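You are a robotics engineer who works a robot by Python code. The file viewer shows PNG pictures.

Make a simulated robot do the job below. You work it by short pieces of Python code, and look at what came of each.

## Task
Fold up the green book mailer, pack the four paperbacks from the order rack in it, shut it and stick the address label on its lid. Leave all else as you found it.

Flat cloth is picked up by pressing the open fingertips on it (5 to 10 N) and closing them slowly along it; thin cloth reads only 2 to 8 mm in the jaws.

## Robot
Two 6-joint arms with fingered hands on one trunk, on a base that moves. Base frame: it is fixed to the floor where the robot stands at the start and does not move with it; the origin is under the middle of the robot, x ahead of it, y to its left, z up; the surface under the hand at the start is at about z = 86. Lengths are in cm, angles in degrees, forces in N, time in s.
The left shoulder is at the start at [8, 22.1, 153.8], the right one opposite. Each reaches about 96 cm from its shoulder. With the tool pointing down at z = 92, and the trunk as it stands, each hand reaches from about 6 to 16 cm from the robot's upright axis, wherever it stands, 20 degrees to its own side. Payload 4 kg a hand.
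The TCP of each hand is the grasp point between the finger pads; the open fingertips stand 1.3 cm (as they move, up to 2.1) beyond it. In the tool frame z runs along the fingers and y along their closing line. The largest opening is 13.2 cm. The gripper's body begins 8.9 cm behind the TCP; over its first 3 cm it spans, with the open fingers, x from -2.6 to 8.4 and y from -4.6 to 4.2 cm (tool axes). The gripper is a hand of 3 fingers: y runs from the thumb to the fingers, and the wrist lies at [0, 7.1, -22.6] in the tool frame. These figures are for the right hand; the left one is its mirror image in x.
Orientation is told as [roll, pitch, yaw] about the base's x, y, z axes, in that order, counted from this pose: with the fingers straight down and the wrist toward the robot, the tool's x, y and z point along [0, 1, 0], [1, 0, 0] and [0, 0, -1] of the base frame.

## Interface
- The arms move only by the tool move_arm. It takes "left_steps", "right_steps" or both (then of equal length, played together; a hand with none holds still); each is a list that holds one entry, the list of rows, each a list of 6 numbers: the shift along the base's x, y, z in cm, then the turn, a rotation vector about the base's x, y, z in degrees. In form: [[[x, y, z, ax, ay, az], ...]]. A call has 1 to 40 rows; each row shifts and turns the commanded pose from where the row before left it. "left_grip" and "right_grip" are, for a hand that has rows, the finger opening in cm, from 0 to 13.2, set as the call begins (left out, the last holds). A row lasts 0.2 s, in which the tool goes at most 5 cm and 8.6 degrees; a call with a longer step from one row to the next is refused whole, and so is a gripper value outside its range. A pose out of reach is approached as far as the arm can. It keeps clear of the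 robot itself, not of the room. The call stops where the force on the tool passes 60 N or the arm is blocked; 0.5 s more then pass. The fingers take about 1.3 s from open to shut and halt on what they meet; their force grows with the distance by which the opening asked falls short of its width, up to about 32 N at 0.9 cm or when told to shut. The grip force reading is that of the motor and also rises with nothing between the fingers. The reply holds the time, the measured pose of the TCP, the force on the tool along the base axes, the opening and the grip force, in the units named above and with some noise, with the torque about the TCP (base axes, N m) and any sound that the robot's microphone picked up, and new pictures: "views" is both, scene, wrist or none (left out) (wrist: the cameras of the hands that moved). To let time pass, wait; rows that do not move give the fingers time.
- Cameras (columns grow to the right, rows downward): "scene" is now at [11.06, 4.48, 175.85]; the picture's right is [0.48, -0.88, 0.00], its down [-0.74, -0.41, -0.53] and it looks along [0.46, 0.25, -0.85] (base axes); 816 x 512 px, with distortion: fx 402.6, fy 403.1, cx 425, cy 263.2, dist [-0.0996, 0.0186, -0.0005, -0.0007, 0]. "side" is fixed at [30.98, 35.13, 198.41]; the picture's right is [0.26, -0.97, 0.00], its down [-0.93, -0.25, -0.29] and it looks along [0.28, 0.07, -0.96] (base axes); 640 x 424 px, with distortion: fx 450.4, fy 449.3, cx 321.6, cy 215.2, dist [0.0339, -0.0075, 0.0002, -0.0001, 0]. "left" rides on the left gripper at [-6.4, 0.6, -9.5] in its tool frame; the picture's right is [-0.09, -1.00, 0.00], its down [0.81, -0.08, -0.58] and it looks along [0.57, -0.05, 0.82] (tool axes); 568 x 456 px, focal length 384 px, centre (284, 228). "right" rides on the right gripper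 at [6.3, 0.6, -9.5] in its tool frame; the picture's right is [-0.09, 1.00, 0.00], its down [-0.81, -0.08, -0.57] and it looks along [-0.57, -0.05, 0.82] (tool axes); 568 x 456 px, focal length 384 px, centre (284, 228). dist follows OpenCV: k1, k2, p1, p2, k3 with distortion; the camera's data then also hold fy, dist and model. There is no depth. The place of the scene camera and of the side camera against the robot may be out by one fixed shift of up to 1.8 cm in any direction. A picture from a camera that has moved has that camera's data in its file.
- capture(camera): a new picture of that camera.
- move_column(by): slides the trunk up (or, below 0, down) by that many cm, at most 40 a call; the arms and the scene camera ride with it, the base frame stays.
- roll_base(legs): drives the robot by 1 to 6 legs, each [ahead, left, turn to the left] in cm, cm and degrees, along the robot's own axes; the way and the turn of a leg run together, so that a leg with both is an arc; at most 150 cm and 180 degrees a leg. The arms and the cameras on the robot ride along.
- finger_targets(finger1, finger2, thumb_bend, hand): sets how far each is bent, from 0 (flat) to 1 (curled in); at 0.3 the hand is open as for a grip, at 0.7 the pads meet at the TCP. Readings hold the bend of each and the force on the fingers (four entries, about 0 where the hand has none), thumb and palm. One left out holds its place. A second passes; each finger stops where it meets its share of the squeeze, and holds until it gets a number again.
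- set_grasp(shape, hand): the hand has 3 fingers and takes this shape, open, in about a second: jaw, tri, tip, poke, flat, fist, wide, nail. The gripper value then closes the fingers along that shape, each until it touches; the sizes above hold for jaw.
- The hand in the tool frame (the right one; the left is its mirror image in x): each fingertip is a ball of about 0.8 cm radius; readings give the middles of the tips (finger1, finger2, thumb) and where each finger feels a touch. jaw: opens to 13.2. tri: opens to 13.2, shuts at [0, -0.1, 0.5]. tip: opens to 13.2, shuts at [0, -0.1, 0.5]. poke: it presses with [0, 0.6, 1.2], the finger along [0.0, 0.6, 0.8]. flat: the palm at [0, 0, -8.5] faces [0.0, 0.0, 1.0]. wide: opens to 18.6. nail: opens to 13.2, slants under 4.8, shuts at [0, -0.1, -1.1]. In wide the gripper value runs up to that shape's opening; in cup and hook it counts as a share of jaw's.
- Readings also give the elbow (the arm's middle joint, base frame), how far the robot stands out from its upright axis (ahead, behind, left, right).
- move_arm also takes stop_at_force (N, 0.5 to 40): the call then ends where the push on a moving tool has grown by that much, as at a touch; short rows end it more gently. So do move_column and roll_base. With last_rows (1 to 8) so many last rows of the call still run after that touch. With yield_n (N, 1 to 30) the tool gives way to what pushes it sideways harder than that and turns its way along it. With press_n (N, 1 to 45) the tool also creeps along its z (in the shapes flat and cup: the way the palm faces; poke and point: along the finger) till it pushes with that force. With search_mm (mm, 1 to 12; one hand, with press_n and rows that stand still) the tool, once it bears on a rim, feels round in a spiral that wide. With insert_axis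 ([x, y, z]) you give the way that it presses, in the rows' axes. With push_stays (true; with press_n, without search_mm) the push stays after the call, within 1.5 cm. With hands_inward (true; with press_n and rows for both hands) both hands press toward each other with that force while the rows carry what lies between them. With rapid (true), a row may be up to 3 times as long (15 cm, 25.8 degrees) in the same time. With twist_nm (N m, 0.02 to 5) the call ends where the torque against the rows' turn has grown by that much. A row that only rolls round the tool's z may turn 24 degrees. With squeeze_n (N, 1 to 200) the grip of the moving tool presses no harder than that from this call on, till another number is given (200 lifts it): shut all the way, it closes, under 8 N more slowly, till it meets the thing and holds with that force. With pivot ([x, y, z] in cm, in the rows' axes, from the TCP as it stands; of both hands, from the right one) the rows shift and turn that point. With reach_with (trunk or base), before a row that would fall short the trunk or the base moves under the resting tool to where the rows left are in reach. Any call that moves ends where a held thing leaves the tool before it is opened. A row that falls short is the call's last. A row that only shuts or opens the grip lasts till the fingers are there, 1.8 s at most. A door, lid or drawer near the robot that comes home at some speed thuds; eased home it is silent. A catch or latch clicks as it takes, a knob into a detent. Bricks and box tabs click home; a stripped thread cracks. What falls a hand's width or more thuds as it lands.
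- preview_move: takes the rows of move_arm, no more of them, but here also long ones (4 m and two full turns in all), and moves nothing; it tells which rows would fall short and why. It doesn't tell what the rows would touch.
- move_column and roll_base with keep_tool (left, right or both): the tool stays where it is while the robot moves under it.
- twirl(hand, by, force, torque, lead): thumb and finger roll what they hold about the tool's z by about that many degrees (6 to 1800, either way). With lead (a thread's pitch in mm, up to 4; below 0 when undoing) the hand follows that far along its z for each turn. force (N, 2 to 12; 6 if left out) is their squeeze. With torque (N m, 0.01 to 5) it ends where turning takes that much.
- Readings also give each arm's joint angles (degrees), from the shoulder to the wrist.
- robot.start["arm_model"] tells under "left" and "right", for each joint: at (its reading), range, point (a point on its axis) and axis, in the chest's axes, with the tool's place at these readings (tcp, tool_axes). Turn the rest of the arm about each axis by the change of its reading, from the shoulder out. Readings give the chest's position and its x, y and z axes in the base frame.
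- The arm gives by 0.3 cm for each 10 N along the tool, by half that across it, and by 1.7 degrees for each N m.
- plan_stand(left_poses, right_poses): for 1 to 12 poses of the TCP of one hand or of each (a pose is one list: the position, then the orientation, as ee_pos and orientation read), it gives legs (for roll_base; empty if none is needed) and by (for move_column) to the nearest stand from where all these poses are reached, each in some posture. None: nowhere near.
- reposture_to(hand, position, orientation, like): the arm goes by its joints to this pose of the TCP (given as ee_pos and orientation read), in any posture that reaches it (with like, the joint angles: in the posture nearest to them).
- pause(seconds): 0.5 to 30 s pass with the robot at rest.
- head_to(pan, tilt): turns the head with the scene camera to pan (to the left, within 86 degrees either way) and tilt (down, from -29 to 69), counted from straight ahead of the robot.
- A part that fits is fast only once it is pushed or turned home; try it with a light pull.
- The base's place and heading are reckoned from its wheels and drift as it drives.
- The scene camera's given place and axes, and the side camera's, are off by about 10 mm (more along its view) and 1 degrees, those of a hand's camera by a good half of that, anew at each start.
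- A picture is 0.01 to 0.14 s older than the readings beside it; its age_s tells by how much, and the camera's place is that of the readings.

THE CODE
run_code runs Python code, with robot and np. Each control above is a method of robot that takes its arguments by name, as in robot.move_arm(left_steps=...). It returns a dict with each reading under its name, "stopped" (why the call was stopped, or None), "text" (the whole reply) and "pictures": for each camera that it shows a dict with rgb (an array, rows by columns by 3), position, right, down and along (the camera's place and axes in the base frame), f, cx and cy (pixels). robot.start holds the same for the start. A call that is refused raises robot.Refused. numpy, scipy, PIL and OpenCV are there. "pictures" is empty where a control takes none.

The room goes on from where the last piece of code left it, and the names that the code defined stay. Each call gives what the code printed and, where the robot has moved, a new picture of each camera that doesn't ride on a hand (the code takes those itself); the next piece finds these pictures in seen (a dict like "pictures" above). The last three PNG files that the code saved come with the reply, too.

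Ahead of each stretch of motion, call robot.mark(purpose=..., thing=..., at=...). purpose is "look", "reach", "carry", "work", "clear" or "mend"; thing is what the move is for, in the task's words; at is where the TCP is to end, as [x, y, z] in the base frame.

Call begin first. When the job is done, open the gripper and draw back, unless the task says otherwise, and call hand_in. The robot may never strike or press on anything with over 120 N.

Request:
begin()

```text
The code runs in /workdir/runs/start0.
clock: 0.0
left_ee_pos: [22.04, 75.15, 103.07]
left_orientation: [-0.1, 0.1, 0.0]
left_contact_force: [1.3, -0.1, 0.0]
left_wrist_torque: [-0.01, 0.0, 0.01]
left_width: 13.2
left_finger_force: 0.1
left_shape: jaw
left_bend: [0.3, 0.3, 0.3]
left_finger forces: [0.1, 0.0, 0.0, 0.0, 0.0, 0.0]
left_fingertips: [[-1.23, 7.36, 0.55], [1.18, 7.36, 0.5], [0.0, -7.49, 0.43]]
left_joint angles: [68.5, 30.7, 0.0, 69.4, -39.9, -111.5, -79.8]
left_elbow: [16.12, 42.88, 123.23]
right_ee_pos: [66.62, -10.31, 103.11]
right_orientation: [-0.2, 0.1, 0.0]
right_contact_force: [0.4, 0.1, -0.8]
right_wrist_torque: [0.02, 0.02, 0.02]
right_width: 13.2
right_finger_force: 0.0
right_shape: jaw
right_bend: [0.3, 0.3, 0.3]
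right_finger forces: [0.1, 0.0, 0.1, 0.0, 0.1, 0.0]
right_fingertips: [[1.2, 7.39, 0.55], [-1.19, 7.35, 0.56], [0.03, -7.57, 0.35]]
right_joint angles: [-10.0, 59.1, 0.0, 17.0, 7.1, -115.4, 10.8]
right_elbow: [41.5, -16.04, 137.59]
trunk travel left (down, up): [-79.1, 4.9]
robot x, y, heading: [0.08, -0.39, 0.1]
stands out: [79.7, 29.0, 79.7, 30.1]
chest position: [0.37, 0.34, 153.72]
chest axes: [[1.0, 0.0, -0.0028], [0.0, 1.0, -0.0018], [0.0028, 0.0018, 1.0]]
head pan, tilt: [28.8, 58.0]
at 0 s; pictures: scene, side
```

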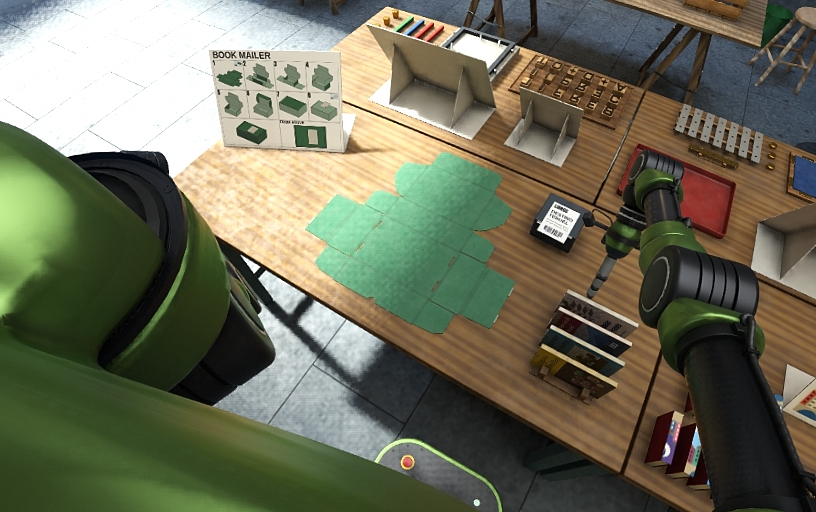

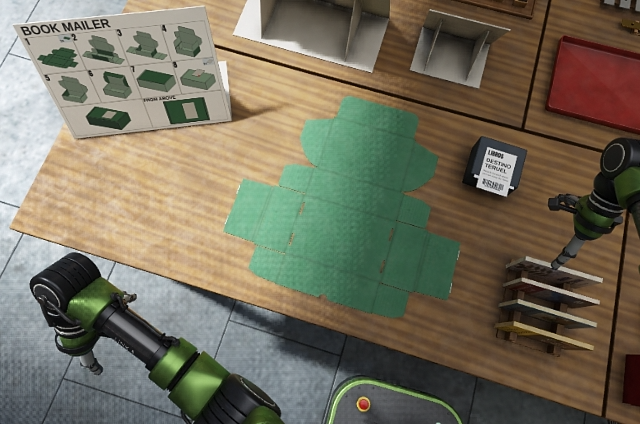

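```python
from PIL import Image
import cv2, os, json
print(robot.start.keys())
P=robot.start['pictures']
for k,v in P.items():
    print(k,{a:(b if a!='rgb' else b.shape) for a,b in v.items()})
print(robot.start['arm_model'])
def crop(pic,box,s,name):
    im=Image.fromarray(pic['rgb'] if isinstance(pic,dict) else pic).crop(box)
    im=im.resize((int(im.width*s),int(im.height*s)),Image.LANCZOS); im.save(name)
crop(P['side'],(0,0,250,150),5,'a.png')
crop(P['scene'],(195,35,365,165),7,'b.png')
crop(P['side'],(200,80,480,330),4,'c.png')
```

```text
dict_keys(['stopped', 'text', 'clock', 'left_ee_pos', 'left_orientation', 'left_contact_force', 'left_wrist_torque', 'left_width', 'left_finger_force', 'left_shape', 'left_bend', 'left_finger forces', 'left_fingertips', 'left_joint angles', 'left_elbow', 'right_ee_pos', 'right_orientation', 'right_contact_force', 'right_wrist_torque', 'right_width', 'right_finger_force', 'right_shape', 'right_bend', 'right_finger forces', 'right_fingertips', 'right_joint angles', 'right_elbow', 'trunk travel left (down, up)', 'robot x, y, heading', 'stands out', 'chest position', 'chest axes', 'head pan, tilt', 'pictures', 'arm_model'])
scene {'position': array([ 11.06,   4.48, 175.85]), 'right': array([ 4.822e-01, -8.761e-01,  2.000e-04]), 'down': array([-0.7447, -0.41  , -0.5266]), 'along': array([ 0.4615,  0.2538, -0.8501]), 'f': 402.6, 'cx': 425.0, 'cy': 263.2, 'fy': 403.1, 'dist': array([-0.0996,  0.0186, -0.0005, -0.0007,  0.    ]), 'model': 'radial', 'age_s': 0.019, 'rgb': (512, 816, 3)}
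right {'position': array([ 67.17,  -4.01, 112.6 ]), 'right': array([ 0.9956, -0.0937, -0.0018]), 'down': array([-0.0754, -0.8137,  0.5763]), 'along': array([-0.0554, -0.5737, -0.8172]), 'f': 384.5, 'cx': 284.0, 'cy': 228.0, 'age_s': 0.042, 'rgb': (456, 568, 3)}
left {'position': array([ 22.7 ,  68.88, 112.62]), 'right': array([-0.9958, -0.0917,  0.0021]), 'down': array([-0.0739,  0.8154,  0.5741]), 'along': array([-0.0544,  0.5716, -0.8187]), 'f': 384.5, 'cx': 284.0, 'cy': 228.0, 'age_s': 0.041, 'rgb': (456, 568, 3)}
side {'position': array([ 30.98,  35.13, 198.41]), 'right': array([ 0.2575, -0.9663,  0.    ]), 'down': array([-0.926 , -0.2468, -0.2856]), 'along': array([ 0.276 ,  0.0735, -0.9583]), 'f': 450.4, 'cx': 321.6, 'cy': 215.2, 'fy': 449.3, 'dist': array([ 0.0339, -0.0075,  0.0002, -0.0001,  0.    ]), 'model': 'radial', 'age_s': 0.068, 'rgb': (424, 640, 3)}
{'left': {'at': [68.5, 30.72, 0.0, 69.43, -39.9, -111.47, -79.84], 'range': [[-107.0, 107.0], [-66.0, 124.0], [0.0, 0.0], [2.0, 147.0], [-164.0, 164.0], [-115.0, 115.0], [-172.0, 172.0]], 'point': [[7.54, 21.79, 10.43], [7.57, 21.81, 0.07], [9.7, 27.18, -9.58], [15.87, 42.72, -30.16], [20.07, 53.37, -31.94], [28.45, 74.66, -27.78], [23.97, 74.68, -33.17]], 'axis': [[-0.0028, -0.0018, 1.0], [0.9304, -0.3665, 0.002], [0.0, 0.0, 0.0], [0.9304, -0.3665, 0.002], [-0.3603, -0.9156, -0.1788], [0.7569, -0.1749, -0.6297], [0.6393, -0.0019, 0.769]], 'slides': [False, False, False, False, False, False, False], 'tcp': [21.48, 74.72, -50.38], 'tool_axes': [[0.0, 1.0, 0.0025], [1.0, 0.0, 0.0046], [0.0046, 0.0025, -1.0]]}, 'right': {'at': [-10.03, 59.08, 0.0, 17.01, 7.14, -115.41, 10.78], 'range': [[-107.0, 107.0], [-66.0, 124.0], [0.0, 0.0], [2.0, 147.0], [-164.0, 164.0], [-115.0, 115.0], [-172.0, 172.0]], 'point': [[7.54,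 -22.37, 10.36], [7.57, -22.35, 0.0], [17.09, -20.66, -5.75], [41.21, -16.38, -15.91], [50.79, -14.68, -22.2], [73.04, -10.74, -27.72], [68.56, -10.73, -33.1]], 'axis': [[0.0028, 0.0018, -1.0], [0.1742, -0.9847, -0.0013], [0.0, 0.0, 0.0], [0.1742, -0.9847, -0.0013], [0.9565, 0.1695, -0.2374], [0.1438, -0.9821, -0.1219], [-0.6397, 0.0018, -0.7687]], 'slides': [False, False, False, False, False, False, False], 'tcp': [66.06, -10.68, -50.31], 'tool_axes': [[0.0, 1.0, 0.0024], [1.0, 0.0, 0.0041], [0.0041, 0.0024, -1.0]]}}
at 0 s; pictures: a.png, b.png, c.png
```

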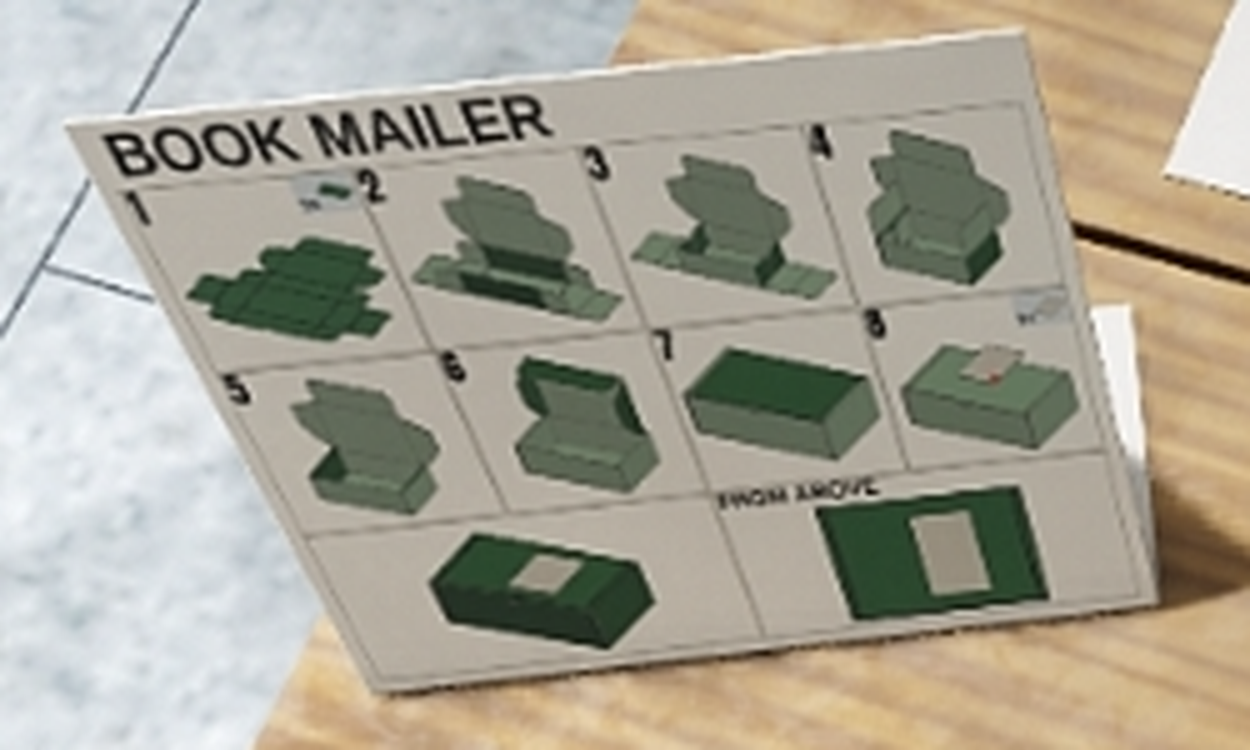

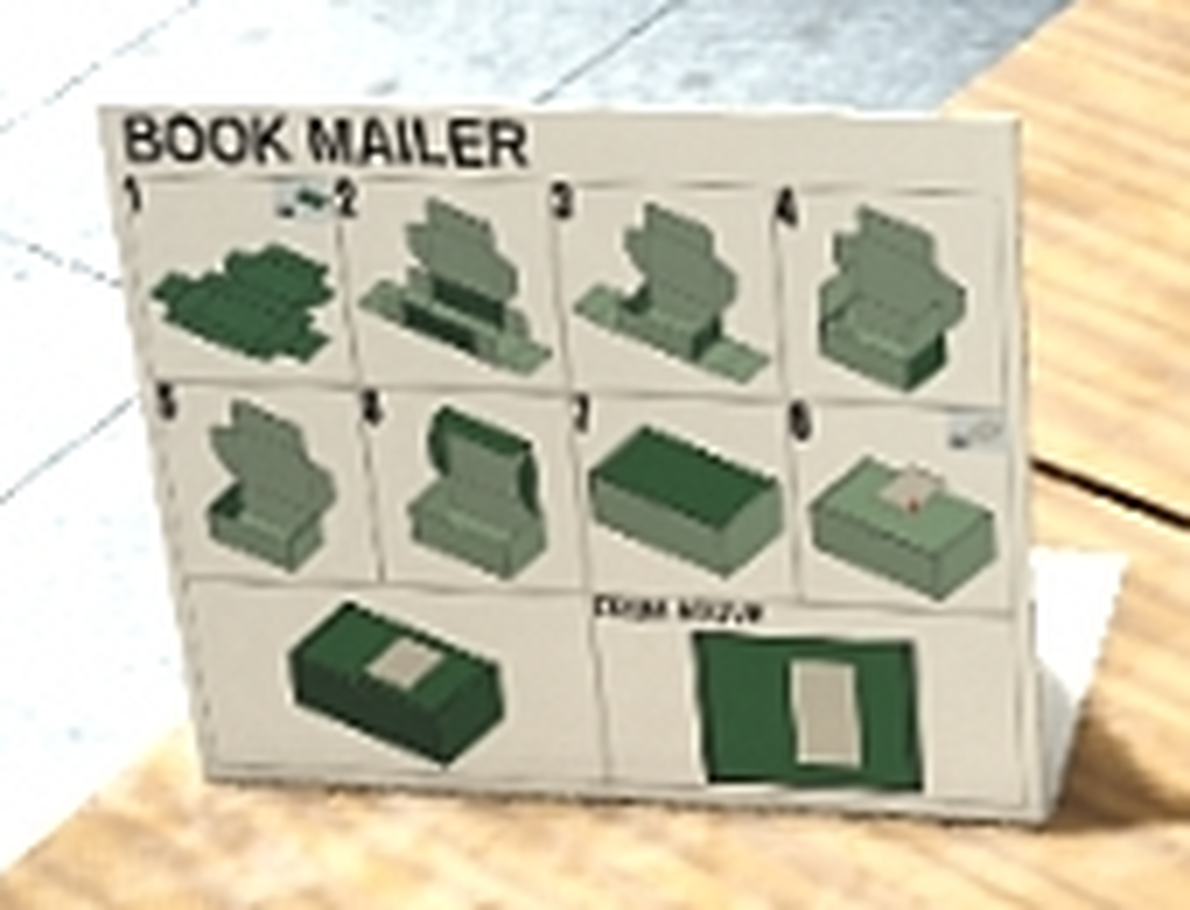

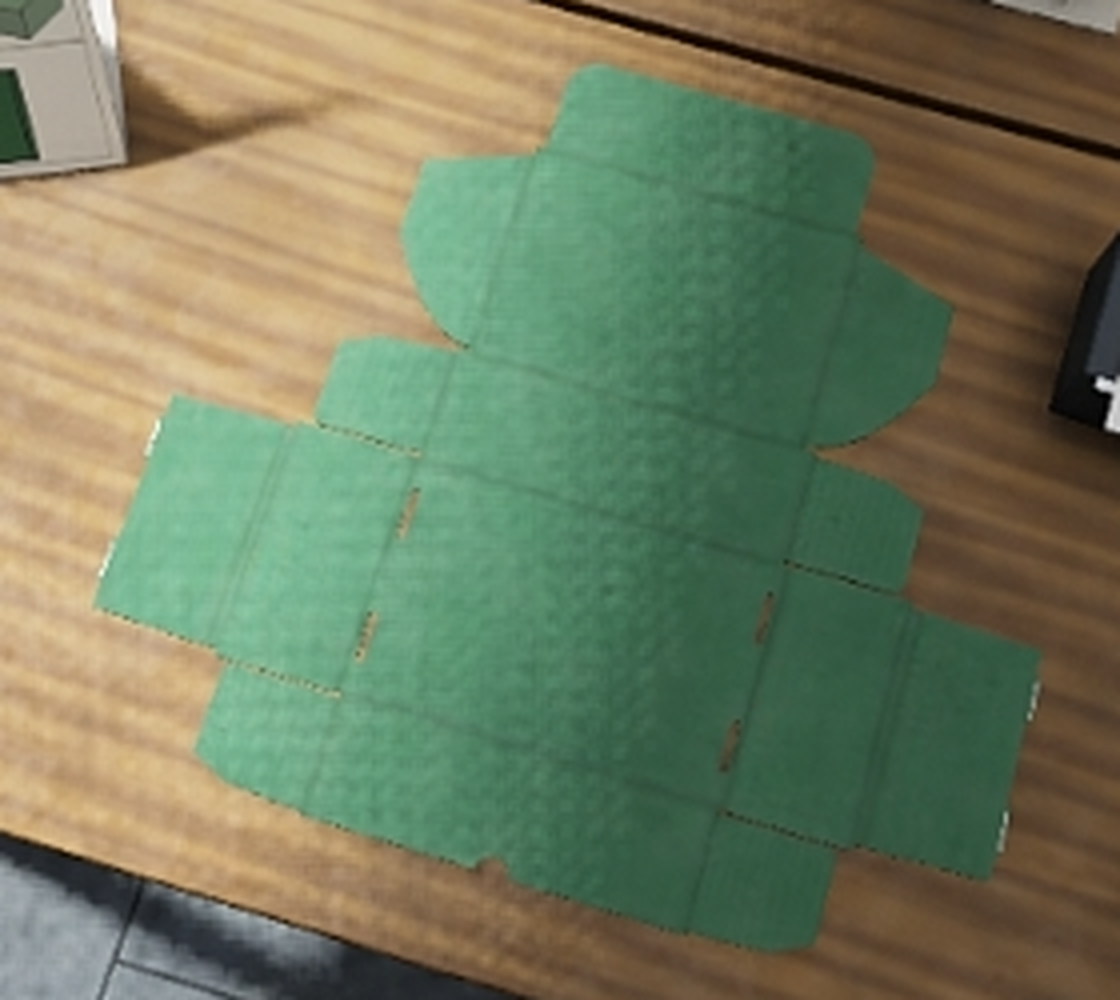

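```python
def Kd(p):
    K=np.array([[p['f'],0,p['cx']],[0,p.get('fy',p['f']),p['cy']],[0,0,1.]])
    return K, np.array(p.get('dist',np.zeros(5)),float)
def Rc(p): return np.array([p['right'],p['down'],p['along']],float)
def proj(p,X):
    X=np.atleast_2d(np.array(X,float)); K,d=Kd(p)
    c=(X-np.array(p['position']))@Rc(p).T
    x=c[:,0]/c[:,2]; y=c[:,1]/c[:,2]; r2=x*x+y*y
    k=1+d[0]*r2+d[1]*r2**2+d[4]*r2**3
    xd=x*k+2*d[2]*x*y+d[3]*(r2+2*x*x); yd=y*k+d[2]*(r2+2*y*y)+2*d[3]*x*y
    return np.stack([K[0,0]*xd+K[0,2],K[1,1]*yd+K[1,2]],1)
def ray(p,uv):
    K,d=Kd(p); uv=np.atleast_2d(np.array(uv,float))
    n=cv2.undistortPoints(uv.reshape(-1,1,2),K,d).reshape(-1,2)
    r=np.c_[n,np.ones(len(n))]@Rc(p); return r/np.linalg.norm(r,axis=1)[:,None]
def onz(p,uv,z):
    r=ray(p,uv); o=np.array(p['position']); return o+r*((z-o[2])/r[:,2])[:,None]
def tri(obs):
    A=np.zeros((3,3));b=np.zeros(3)
    for p,uv in obs:
        r=ray(p,uv)[0];M=np.eye(3)-np.outer(r,r);A+=M;b+=M@np.array(p['position'])
    X=np.linalg.solve(A,b)
    return X,[float(np.linalg.norm(proj(p,X)[0]-uv)) for p,uv in obs]
def ortho(p,z,xr,yr,s,name=None,grid=5):
    xs=np.arange(xr[1],xr[0],-1/s); ys=np.arange(yr[1],yr[0],-1/s)
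    Y,X=np.meshgrid(ys,xs)
    uv=proj(p,np.c_[X.ravel(),Y.ravel(),np.full(X.size,z)]).astype(np.float32)
    im=cv2.remap(p['rgb'],uv[:,0].reshape(X.shape),uv[:,1].reshape(X.shape),cv2.INTER_CUBIC)
    if grid:
        for x in range(int(np.ceil(xr[0]/grid)*grid),int(xr[1])+1,grid):
            r=int((xr[1]-x)*s); cv2.line(im,(0,r),(12,r),(255,0,0),1); cv2.putText(im,str(x),(14,r+4),0,0.45,(255,0,0),1)
            for y in range(int(np.ceil(yr[0]/grid)*grid),int(yr[1])+1,grid):
                c=int((yr[1]-y)*s); cv2.circle(im,(c,r),1,(255,0,0),-1)
        for y in range(int(np.ceil(yr[0]/grid)*grid),int(yr[1])+1,grid):
            c=int((yr[1]-y)*s); cv2.line(im,(c,0),(c,12),(255,0,0),1); cv2.putText(im,str(y),(c-8,26),0,0.45,(255,0,0),1)
    if name: Image.fromarray(im).save(name)
    return im
def avg(cam,n=6):
    ps=[robot.capture(camera=cam)['pictures'][cam] for i in range(n)]
    p=dict(ps[-1]); p['rgb']=np.mean([q['rgb'].astype(float) for q in ps],0).round().astype(np.uint8); return p
S0=avg('side');C0=avg('scene')
ortho(S0,86,(30,100),(-25,65),15,'a.png');ortho(C0,86,(30,100),(-25,65),15,'b.png')
Image.fromarray(np.hstack([P['left']['rgb'],P['right']['rgb']])).save('c.png')
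print(robot.capture(camera='side')['text'])
```

```text
taken
at 0 s; pictures: a.png, b.png, c.png
```

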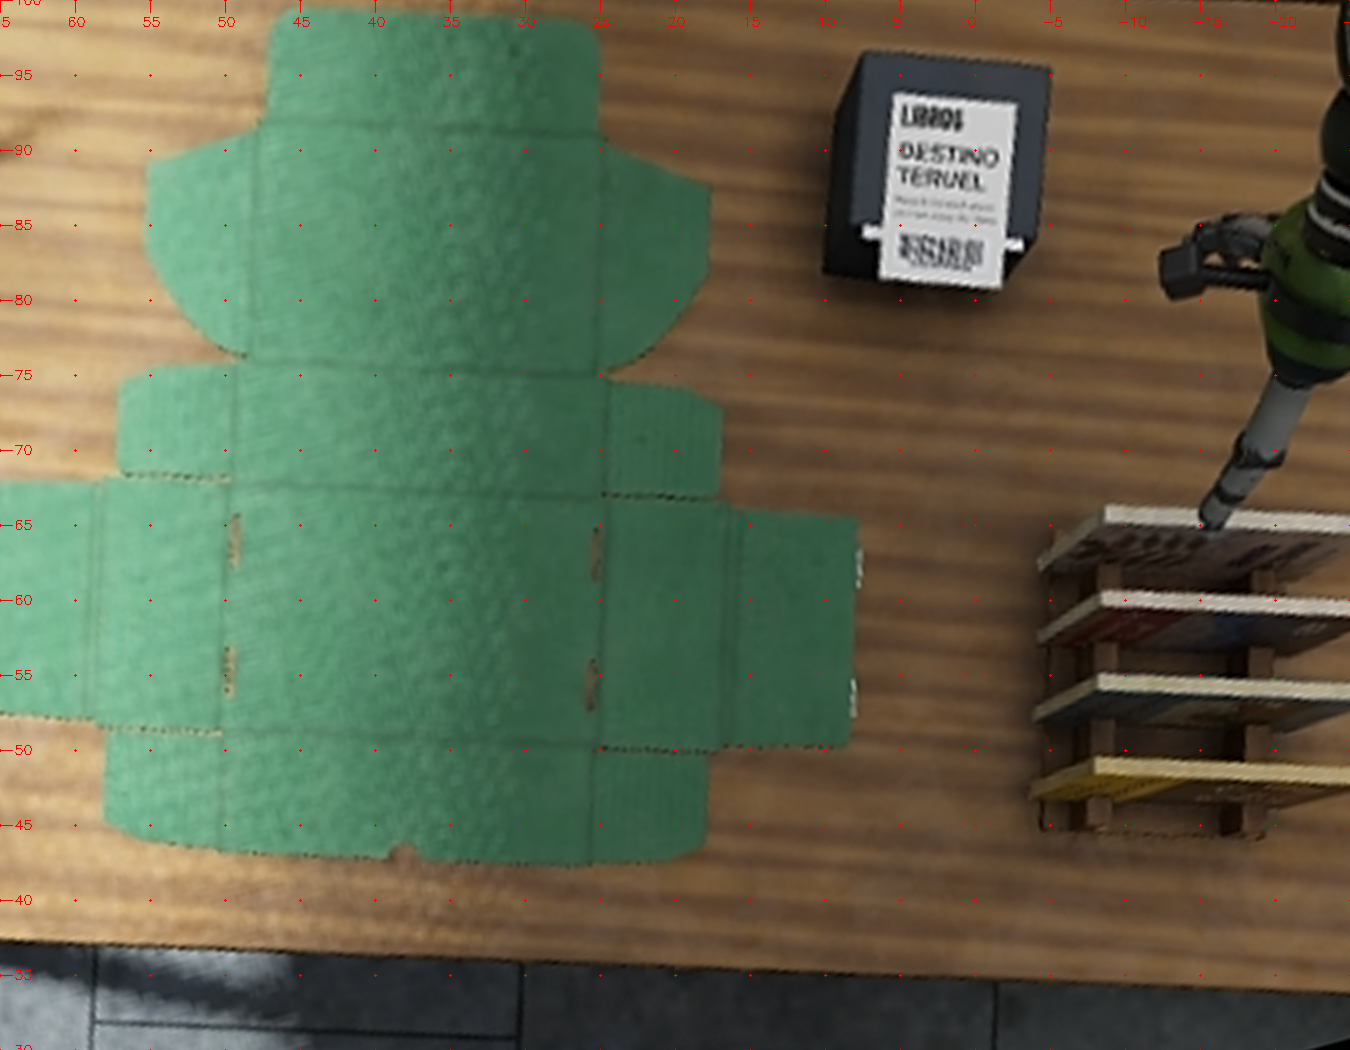

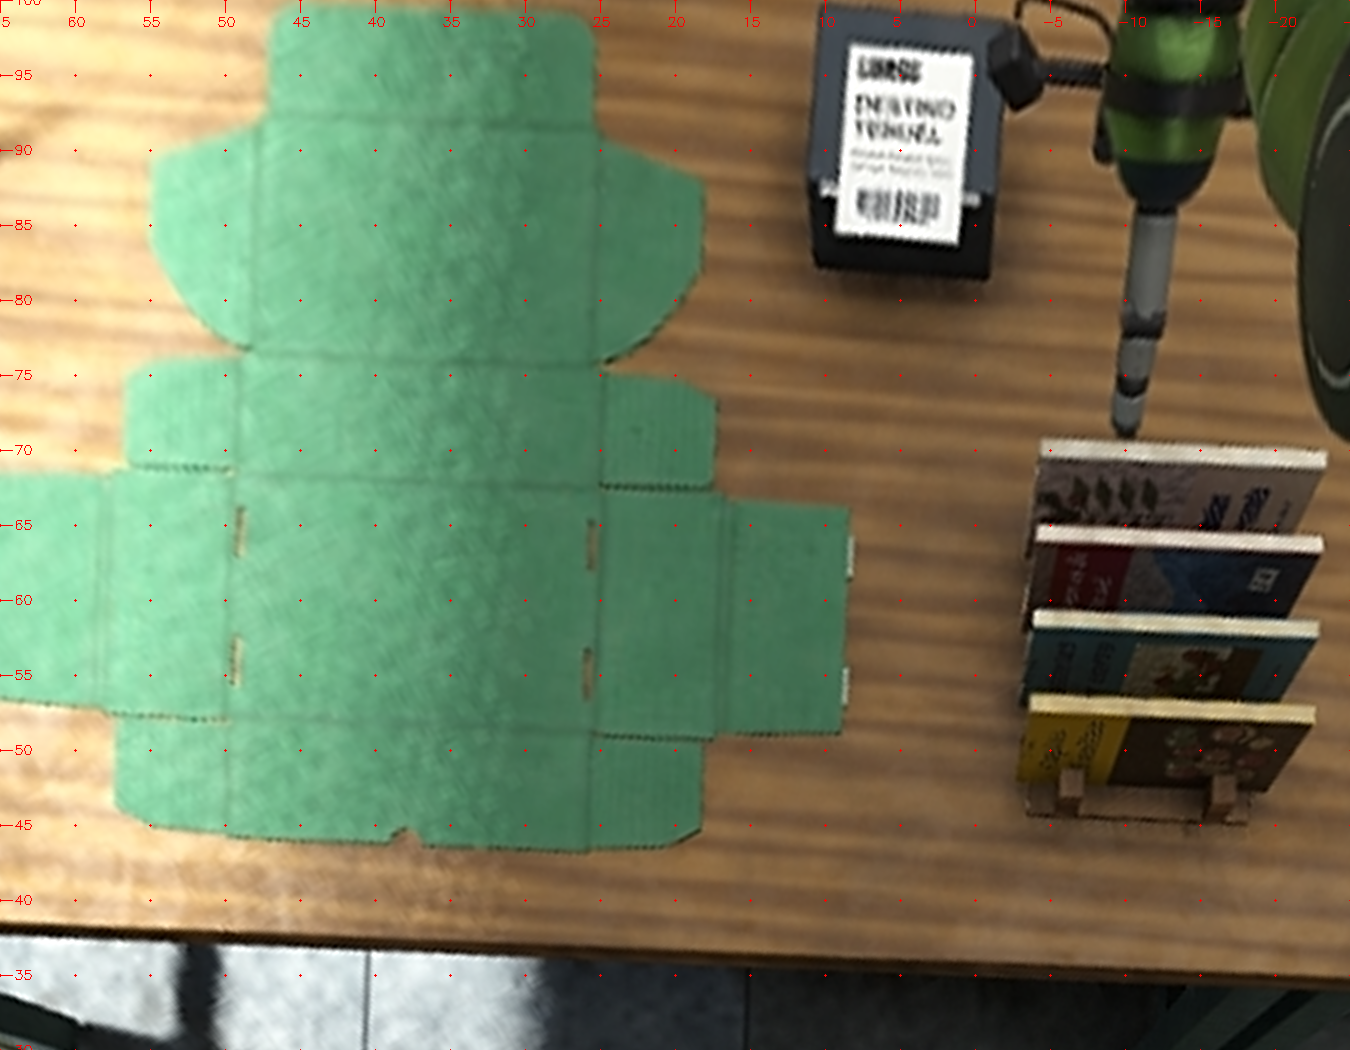

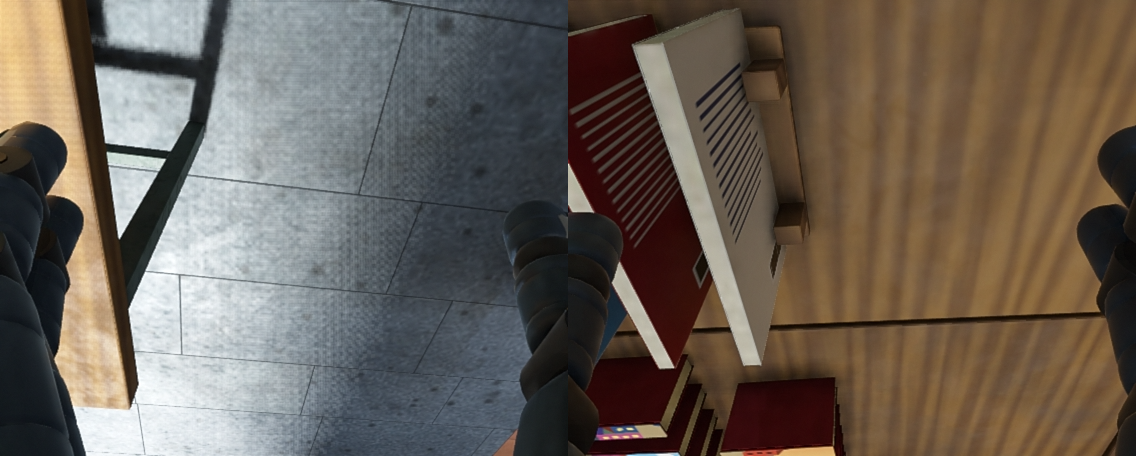

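```python
crop(C0,(295,140,525,345),5.5,'a.png')
crop(C0,(515,180,660,415),5,'b.png')
crop(S0,(450,120,640,370),5,'c.png')
```

```text
at 0 s; pictures: a.png, b.png, c.png
```

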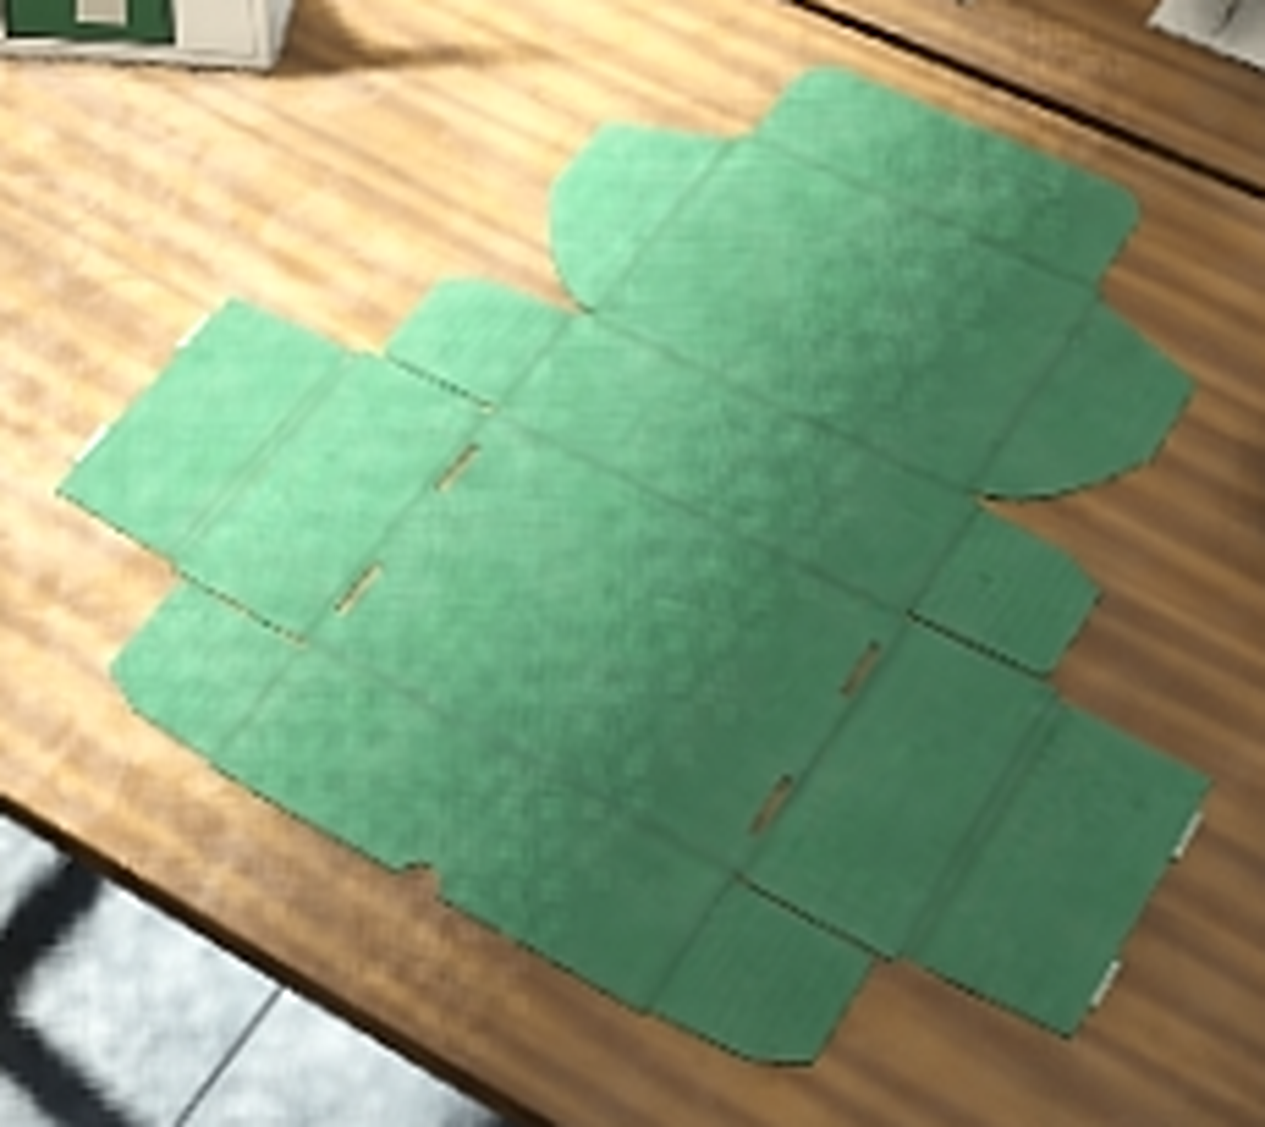

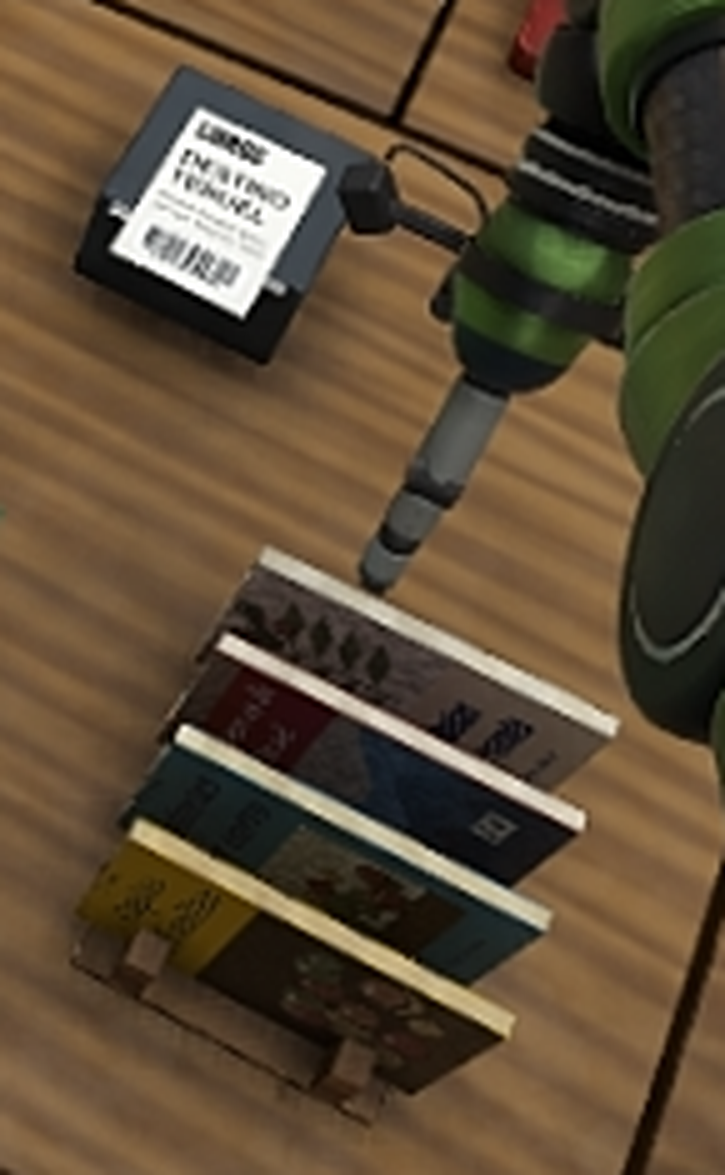

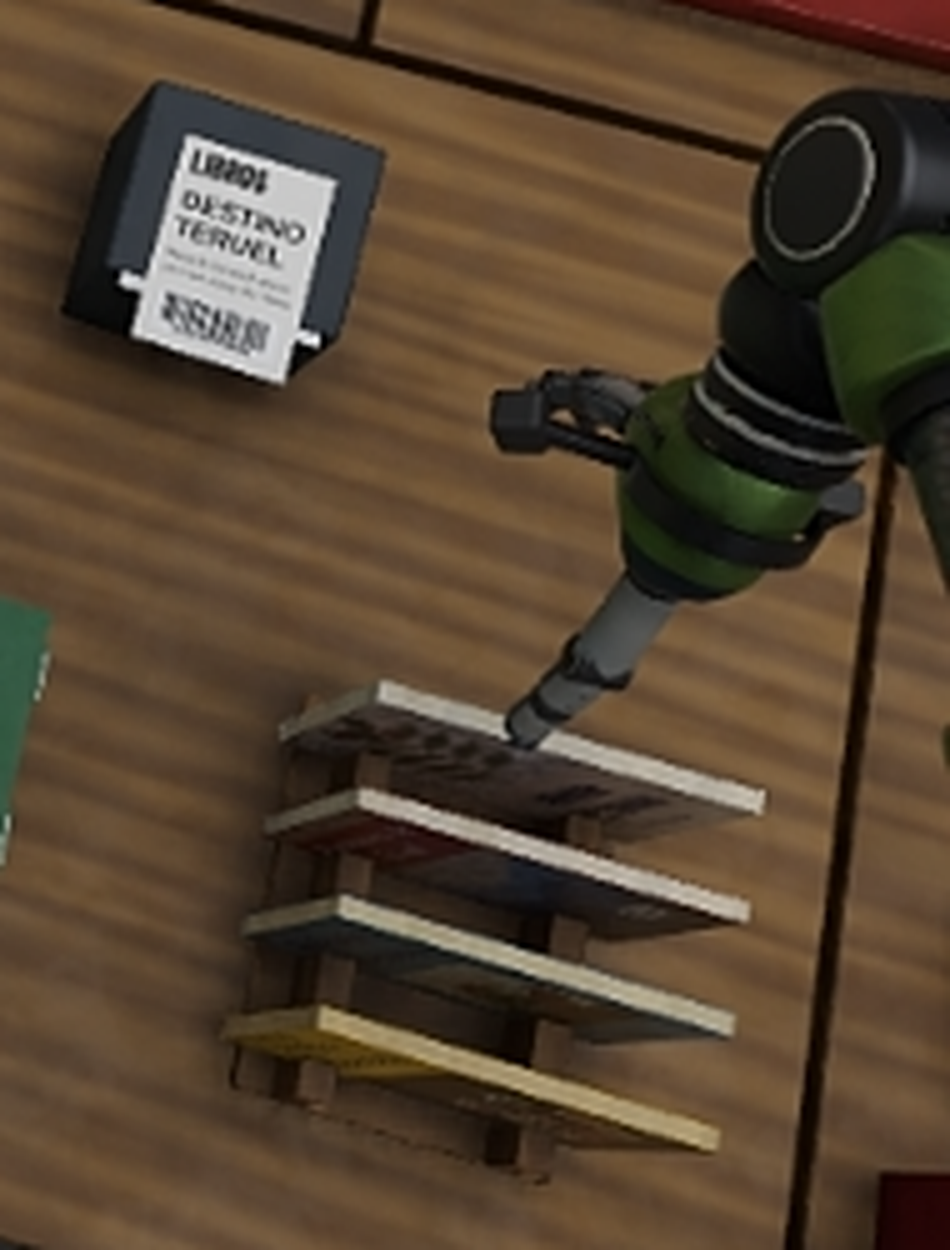

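```python
from scipy.spatial.transform import Rotation as Ro, Slerp
from scipy.optimize import least_squares
np.set_printoptions(precision=2,suppress=True,linewidth=160)
R0=np.array([[0,1,0],[1,0,0],[0,0,-1.]]).T
def ori2R(o): return Ro.from_euler('xyz',o,degrees=True).as_matrix()@R0
def R2ori(R): return Ro.from_matrix(R@R0.T).as_euler('xyz',degrees=True)
AM=robot.start['arm_model']
JI=[0,1,3,4,5,6]
def fk(h,q):
    m=AM[h]; R=np.eye(3); t=np.zeros(3); pts=[]
    for k,j in enumerate(JI):
        a=np.array(m['axis'][j]);a=a/np.linalg.norm(a); p=np.array(m['point'][j])
        pts.append(R@p+t)
        Rj=Ro.from_rotvec(a*np.radians(q[k]-m['at'][j])).as_matrix()
        t=R@(p-Rj@p)+t; R=R@Rj
    return R@np.array(m['tcp'])+t, R@np.array(m['tool_axes']).T, np.array(pts)
for h in ('left','right'):
    m=AM[h]; pts=np.array(m['point']); T=np.array(m['tool_axes'])
    print(h,'upper',np.linalg.norm(pts[3]-pts[1]),'fore',np.linalg.norm(pts[5]-pts[3]),'wrist in tool',T@(pts[5]-m['tcp']),'j7 axis in tool',T@np.array(m['axis'][6]))
# correspondences (side px, scene px)
def sd(u,v): return (200+u/4-0.375,80+v/4-0.375)
def sc(u,v): return (295+u/5.5-0.41,140+v/5.5-0.41)
cor={'Lin_far':((174,395),(230,298)),'Lin_near':((96,607),(56,491)),'Rin_far':((1042,652),(1213,780)),'Rin_near':((991,881),(1071,1039)),
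'bFL':((340,695),(304,641)),'bFR':((721,813),(735,876)),'bBL':((420,456),(494,410)),'bBR':((785,563),(906,611)),'lidL':((470,346),(596,313)),'lidR':((815,452),(980,498)),
'wingL':((426,158),(605,124)),'wingR':((954,307),(1197,383)),'notch':((492,858),(425,864)),'tuckL':((541,150),(752,136)),'tuckR':((859,238),(1100,293))}
for k,(a,b) in cor.items():
    X,e=tri([(S0,sd(*a)),(C0,sc(*b))]); print(k,X,np.round(e,1),onz(S0,sd(*a),86)[0][:2],onz(C0,sc(*b),86)[0][:2])
def sd2(u,v): return (450+u/5-0.4,120+v/5-0.4)
def sc2(u,v): return (515+u/5-0.4,180+v/5-0.4)
for k,(a,b) in {'lab FL':((133,335),(111,254)),'lab FR':((286,384),(246,318)),'lab BL':((186,135),(198,107)),'lab BR':((339,180),(328,170)),
 'b4L':((380,692),(264,556)),'b4R':((765,803),(616,730)),'b3L':((360,800),(221,643)),'b3R':((750,912),(585,821)),'b2L':((340,906),(179,735)),'b2R':((734,1025),(550,922)),'b1L':((322,1017),(135,829)),'b1R':((718,1139),(513,1027)),'b1Lbot':((222,1038),(75,915))}.items():
    X,e=tri([(S0,sd2(*a)),(C0,sc2(*b))]); print(k,X,np.round(e,1))
print(onz(S0,[(380,377),(440,395)],30),onz(C0,[(410,440),(495,478)],30))
```

```text
left upper 37.68250257082191 fore 34.4105274589042 wrist in tool [ -0.     7.07 -22.57] j7 axis in tool [ 0.    0.64 -0.77]
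right upper 37.68844119886096 fore 34.41561564174031 wrist in tool [ -0.01   7.07 -22.56] j7 axis in tool [-0.   -0.64  0.77]
Lin_far [68.4  66.56 85.41] [1.5 1.3] [67.89 66.61] [68.35 65.94]
Lin_near [53.19 66.75 85.68] [2.3 2. ] [52.66 66.98] [53.5  66.21]
Rin_far [64.67  8.3  88.41] [0.2 0.1] [65.39  7.74] [66.19  8.38]
Rin_near [49.9   8.85 88.65] [0.4 0.4] [50.29  8.28] [51.16  8.92]
bFL [51.42 49.84 86.66] [2.  1.8] [51.14 50.21] [52.12 49.89]
bFR [49.9  25.22 88.16] [1.1 1.1] [50.06 25.2 ] [51.08 25.57]
bBL [68.14 49.37 86.32] [1.3 1.2] [67.96 49.62] [68.64 49.33]
bBR [66.52 24.84 87.72] [0.6 0.5] [66.96 24.78] [67.72 25.15]
lidL [76.71 48.3  85.84] [1.2 1. ] [76.39 48.47] [76.86 48.06]
lidR [74.37 24.58 87.67] [0.4 0.4] [74.94 24.49] [75.66 24.89]
wingL [89.5  55.07 85.66] [0.5 0.4] [89.22 55.09] [89.32 54.82]
wingR [86.8  17.85 87.43] [0.1 0.1] [87.54 17.6 ] [87.99 18.08]
notch [43.91 37.94 87.39] [1.9 1.8] [43.7  38.25] [44.8 38.2]
tuckL [92.26 47.3  85.88] [1.4 1.2] [91.87 47.53] [92.51 47.03]
tuckR [90.55 24.88 86.75] [0.1 0.1] [90.93 24.83] [91.24 25.04]
lab FL [77.6   8.59 94.43] [0.7 0.7]
lab FR [76.72  1.25 95.01] [0.8 0.8]
lab BL [88.69  7.87 94.86] [0.5 0.5]
lab BR [88.04  0.34 94.93] [1.  0.9]
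b4L [61.39 -3.31 99.52] [0.9 0.9]
b4R [ 60.51 -19.37 100.05] [1.9 1.9]
b3L [56.28 -2.97 99.88] [0.8 0.9]
b3R [ 55.57 -18.98 100.49] [1.5 1.6]
b2L [51.54 -2.82 99.73] [0.8 0.9]
b2R [ 50.69 -18.73 100.54] [1.4 1.5]
b1L [ 46.66  -2.59 100.1 ] [0.7 0.8]
b1R [ 45.91 -18.52 100.53] [1.3 1.4]
b1Lbot [46.32 -2.45 89.67] [0.4 0.3]
[[27.39 12.96 30.  ]
 [27.11 -8.35 30.  ]] [[ 25.83  18.38  30.  ]
 [ 28.73 -12.1   30.  ]]
at 0 s; pictures: none, as the robot has not moved
```

```python
RNG={h:np.array([AM[h]['range'][j] for j in JI]) for h in AM}
def rot(a,th):
    x,y,z=a;c=np.cos(th);s=np.sin(th);C=1-c
    return np.array([[c+x*x*C,x*y*C-z*s,x*z*C+y*s],[y*x*C+z*s,c+y*y*C,y*z*C-x*s],[z*x*C-y*s,z*y*C+x*s,c+z*z*C]])
_M={h:dict(ax=np.array([np.array(AM[h]['axis'][j])/np.linalg.norm(AM[h]['axis'][j]) for j in JI]),pt=np.array([AM[h]['point'][j] for j in JI]),at=np.array([AM[h]['at'][j] for j in JI]),tcp=np.array(AM[h]['tcp']),T=Ro.from_matrix(np.array(AM[h]['tool_axes']).T).as_matrix()) for h in AM}
def fk(h,q,full=False):
    m=_M[h];R=np.eye(3);t=np.zeros(3);pts=[];axs=[]
    for k in range(6):
        p=m['pt'][k];pts.append(R@p+t);axs.append(R@m['ax'][k])
        Rj=rot(m['ax'][k],np.radians(q[k]-m['at'][k]));t=R@(p-Rj@p)+t;R=R@Rj
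    return R@m['tcp']+t,R@m['T'],np.array(pts),np.array(axs)
def rv(R): return cv2.Rodrigues(np.ascontiguousarray(R))[0].ravel()
def ik(h,p,R,chest,q0,it=40,lim=True):
    cp,cR=chest; pl=cR.T@(np.array(p)-cp); Rl=cR.T@R; q=np.array(q0,float)
    for i in range(it):
        t,Rt,pts,axs=fk(h,q); e=np.r_[pl-t,20*rv(Rl@Rt.T)]
        if np.linalg.norm(e)<0.02: break
        J=np.vstack([np.cross(axs,t-pts).T,20*axs.T])
        dq=np.degrees(np.linalg.solve(J.T@J+0.5*np.eye(6),J.T@e)); m=np.abs(dq).max()
        q=q+dq*min(1,25/m)
        if lim: q=np.clip(q,RNG[h][:,0],RNG[h][:,1])
    return q,float(np.linalg.norm(e))
def ikall(h,p,R,chest):
    out=[]
    for q5 in (-120,-40,40,120):
        for q6 in (-60,60):
            for q7 in (-110,0,110):
                q,e=ik(h,p,R,chest,[0,30,60,q5,q6,q7],30)
                if e<0.1 and not any(np.abs(q-o).max()<3 for o in out): out.append(q)
    return out
def Rz(d): return rot((0,0,1),np.radians(d))
def Ry(d): return rot((0,1,0),np.radians(d))
def Rx(d): return rot((1,0,0),np.radians(d))
ch=(np.array([6,37,145.]),np.eye(3))
for yaw in (0,-45,-90,-135,180,135,90,45):
    for tilt in (0,25,50):
        R=Ry(-tilt)@Rz(yaw)@R0
        print(yaw,tilt,[np.round(q).astype(int).tolist() for q in ikall('right',[55,32,87],R,ch)])
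```

```text
0 0 []
0 25 [[-24, 6, 94, 7, -114, 26]]
0 50 [[-31, -7, 103, -5, -87, 31]]
-45 0 [[-15, 15, 80, 37, -114, 70], [-15, 15, 80, -143, 114, -110]]
-45 25 [[-19, 0, 99, -153, 95, -119], [-19, 0, 99, 27, -95, 61]]
-45 50 [[-24, -13, 105, -161, 65, -127], [-24, -13, 105, 19, -65, 53]]
-90 0 [[-14, 7, 92, 39, -88, 106], [-14, 7, 92, -141, 88, -74]]
-90 25 [[-18, -7, 104, 34, -65, 93], [-18, -7, 104, -146, 65, -87]]
-90 50 [[-23, -18, 103, -140, 34, -110], [-23, -18, 103, 40, -34, 71]]
-135 0 [[-19, 0, 99, -162, 64, -29], [-19, 0, 99, 18, -64, 151]]
-135 25 [[-24, -13, 105, 12, -34, 146]]
-135 50 [[-31, -19, 97, -135, -5, -77], [-31, -19, 97, 43, 5, 104]]
180 0 [[-27, 0, 99, -19, -64, -150], [-27, 0, 99, 161, 64, 30]]
180 25 [[-34, -11, 102, -49, -42, -123], [-34, -11, 102, 131, 42, 57]]
180 50 [[-42, -15, 92, -105, -43, -70], [-42, -15, 92, 75, 43, 110]]
135 0 [[-32, 7, 91, -39, -88, -106], [-32, 7, 92, 141, 88, 74]]
135 25 [[-39, -4, 97, -58, -75, -82], [-39, -4, 97, 122, 75, 98]]
135 50 [[-47, -10, 89, -84, -73, -49], [-47, -10, 89, 96, 73, 131]]
90 0 [[-31, 15, 80, -37, -114, -69], [-31, 15, 80, 143, 114, 111]]
90 25 [[-37, 3, 93, -46, -102, -51], [-37, 3, 93, 134, 102, 129]]
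90 50 [[-45, -5, 92, -60, -91, -24], [-45, -5, 92, 120, 91, 156]]
45 0 []
45 25 []
45 50 [[-39, -4, 97, -33, -96, 4]]
at 0 s; pictures: none, as the robot has not moved
```

```python
crop(C0,(330,330,680,512),3.5,'a.png')
crop(S0,(0,230,640,424),2,'b.png')
for z in (0,20,40): print(z,onz(C0,[(528,462),(560,482),(605,470)],z).round(0).tolist(), onz(C0,[(228,255),(270,305)],z).round(0).tolist())
for z in (0,20,40): print(z,onz(P['left'],[(198,125),(105,148),(125,290)],z).round(0).tolist())
print(onz(P['left'],[(135,405),(60,0)],86), onz(S0,[(10,230),(232,120),(75,138),(15,27),(205,7)],86))
```

```text
0 [[44.0, -25.0, 0.0], [43.0, -39.0, 0.0], [56.0, -54.0, 0.0]] [[60.0, 151.0, 0.0], [49.0, 112.0, 0.0]]
20 [[40.0, -22.0, 20.0], [39.0, -34.0, 20.0], [50.0, -48.0, 20.0]] [[55.0, 135.0, 20.0], [45.0, 100.0, 20.0]]
40 [[37.0, -18.0, 40.0], [36.0, -29.0, 40.0], [45.0, -41.0, 40.0]] [[49.0, 118.0, 40.0], [40.0, 87.0, 40.0]]
0 [[44.0, 112.0, 0.0], [74.0, 122.0, 0.0], [76.0, 184.0, 0.0]]
20 [[41.0, 104.0, 20.0], [65.0, 113.0, 20.0], [67.0, 163.0, 20.0]]
40 [[37.0, 97.0, 40.0], [56.0, 103.0, 40.0], [57.0, 143.0, 40.0]]
[[ 36.96 115.98  86.  ]
 [ 35.77  72.13  86.  ]] [[ 39.16 119.31  86.  ]
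 [ 83.63  74.86  86.  ]
 [ 67.31 114.11  86.  ]
 [ 95.82 144.92  86.  ]
 [117.33  94.23  86.  ]]
at 0 s; pictures: a.png, b.png
```

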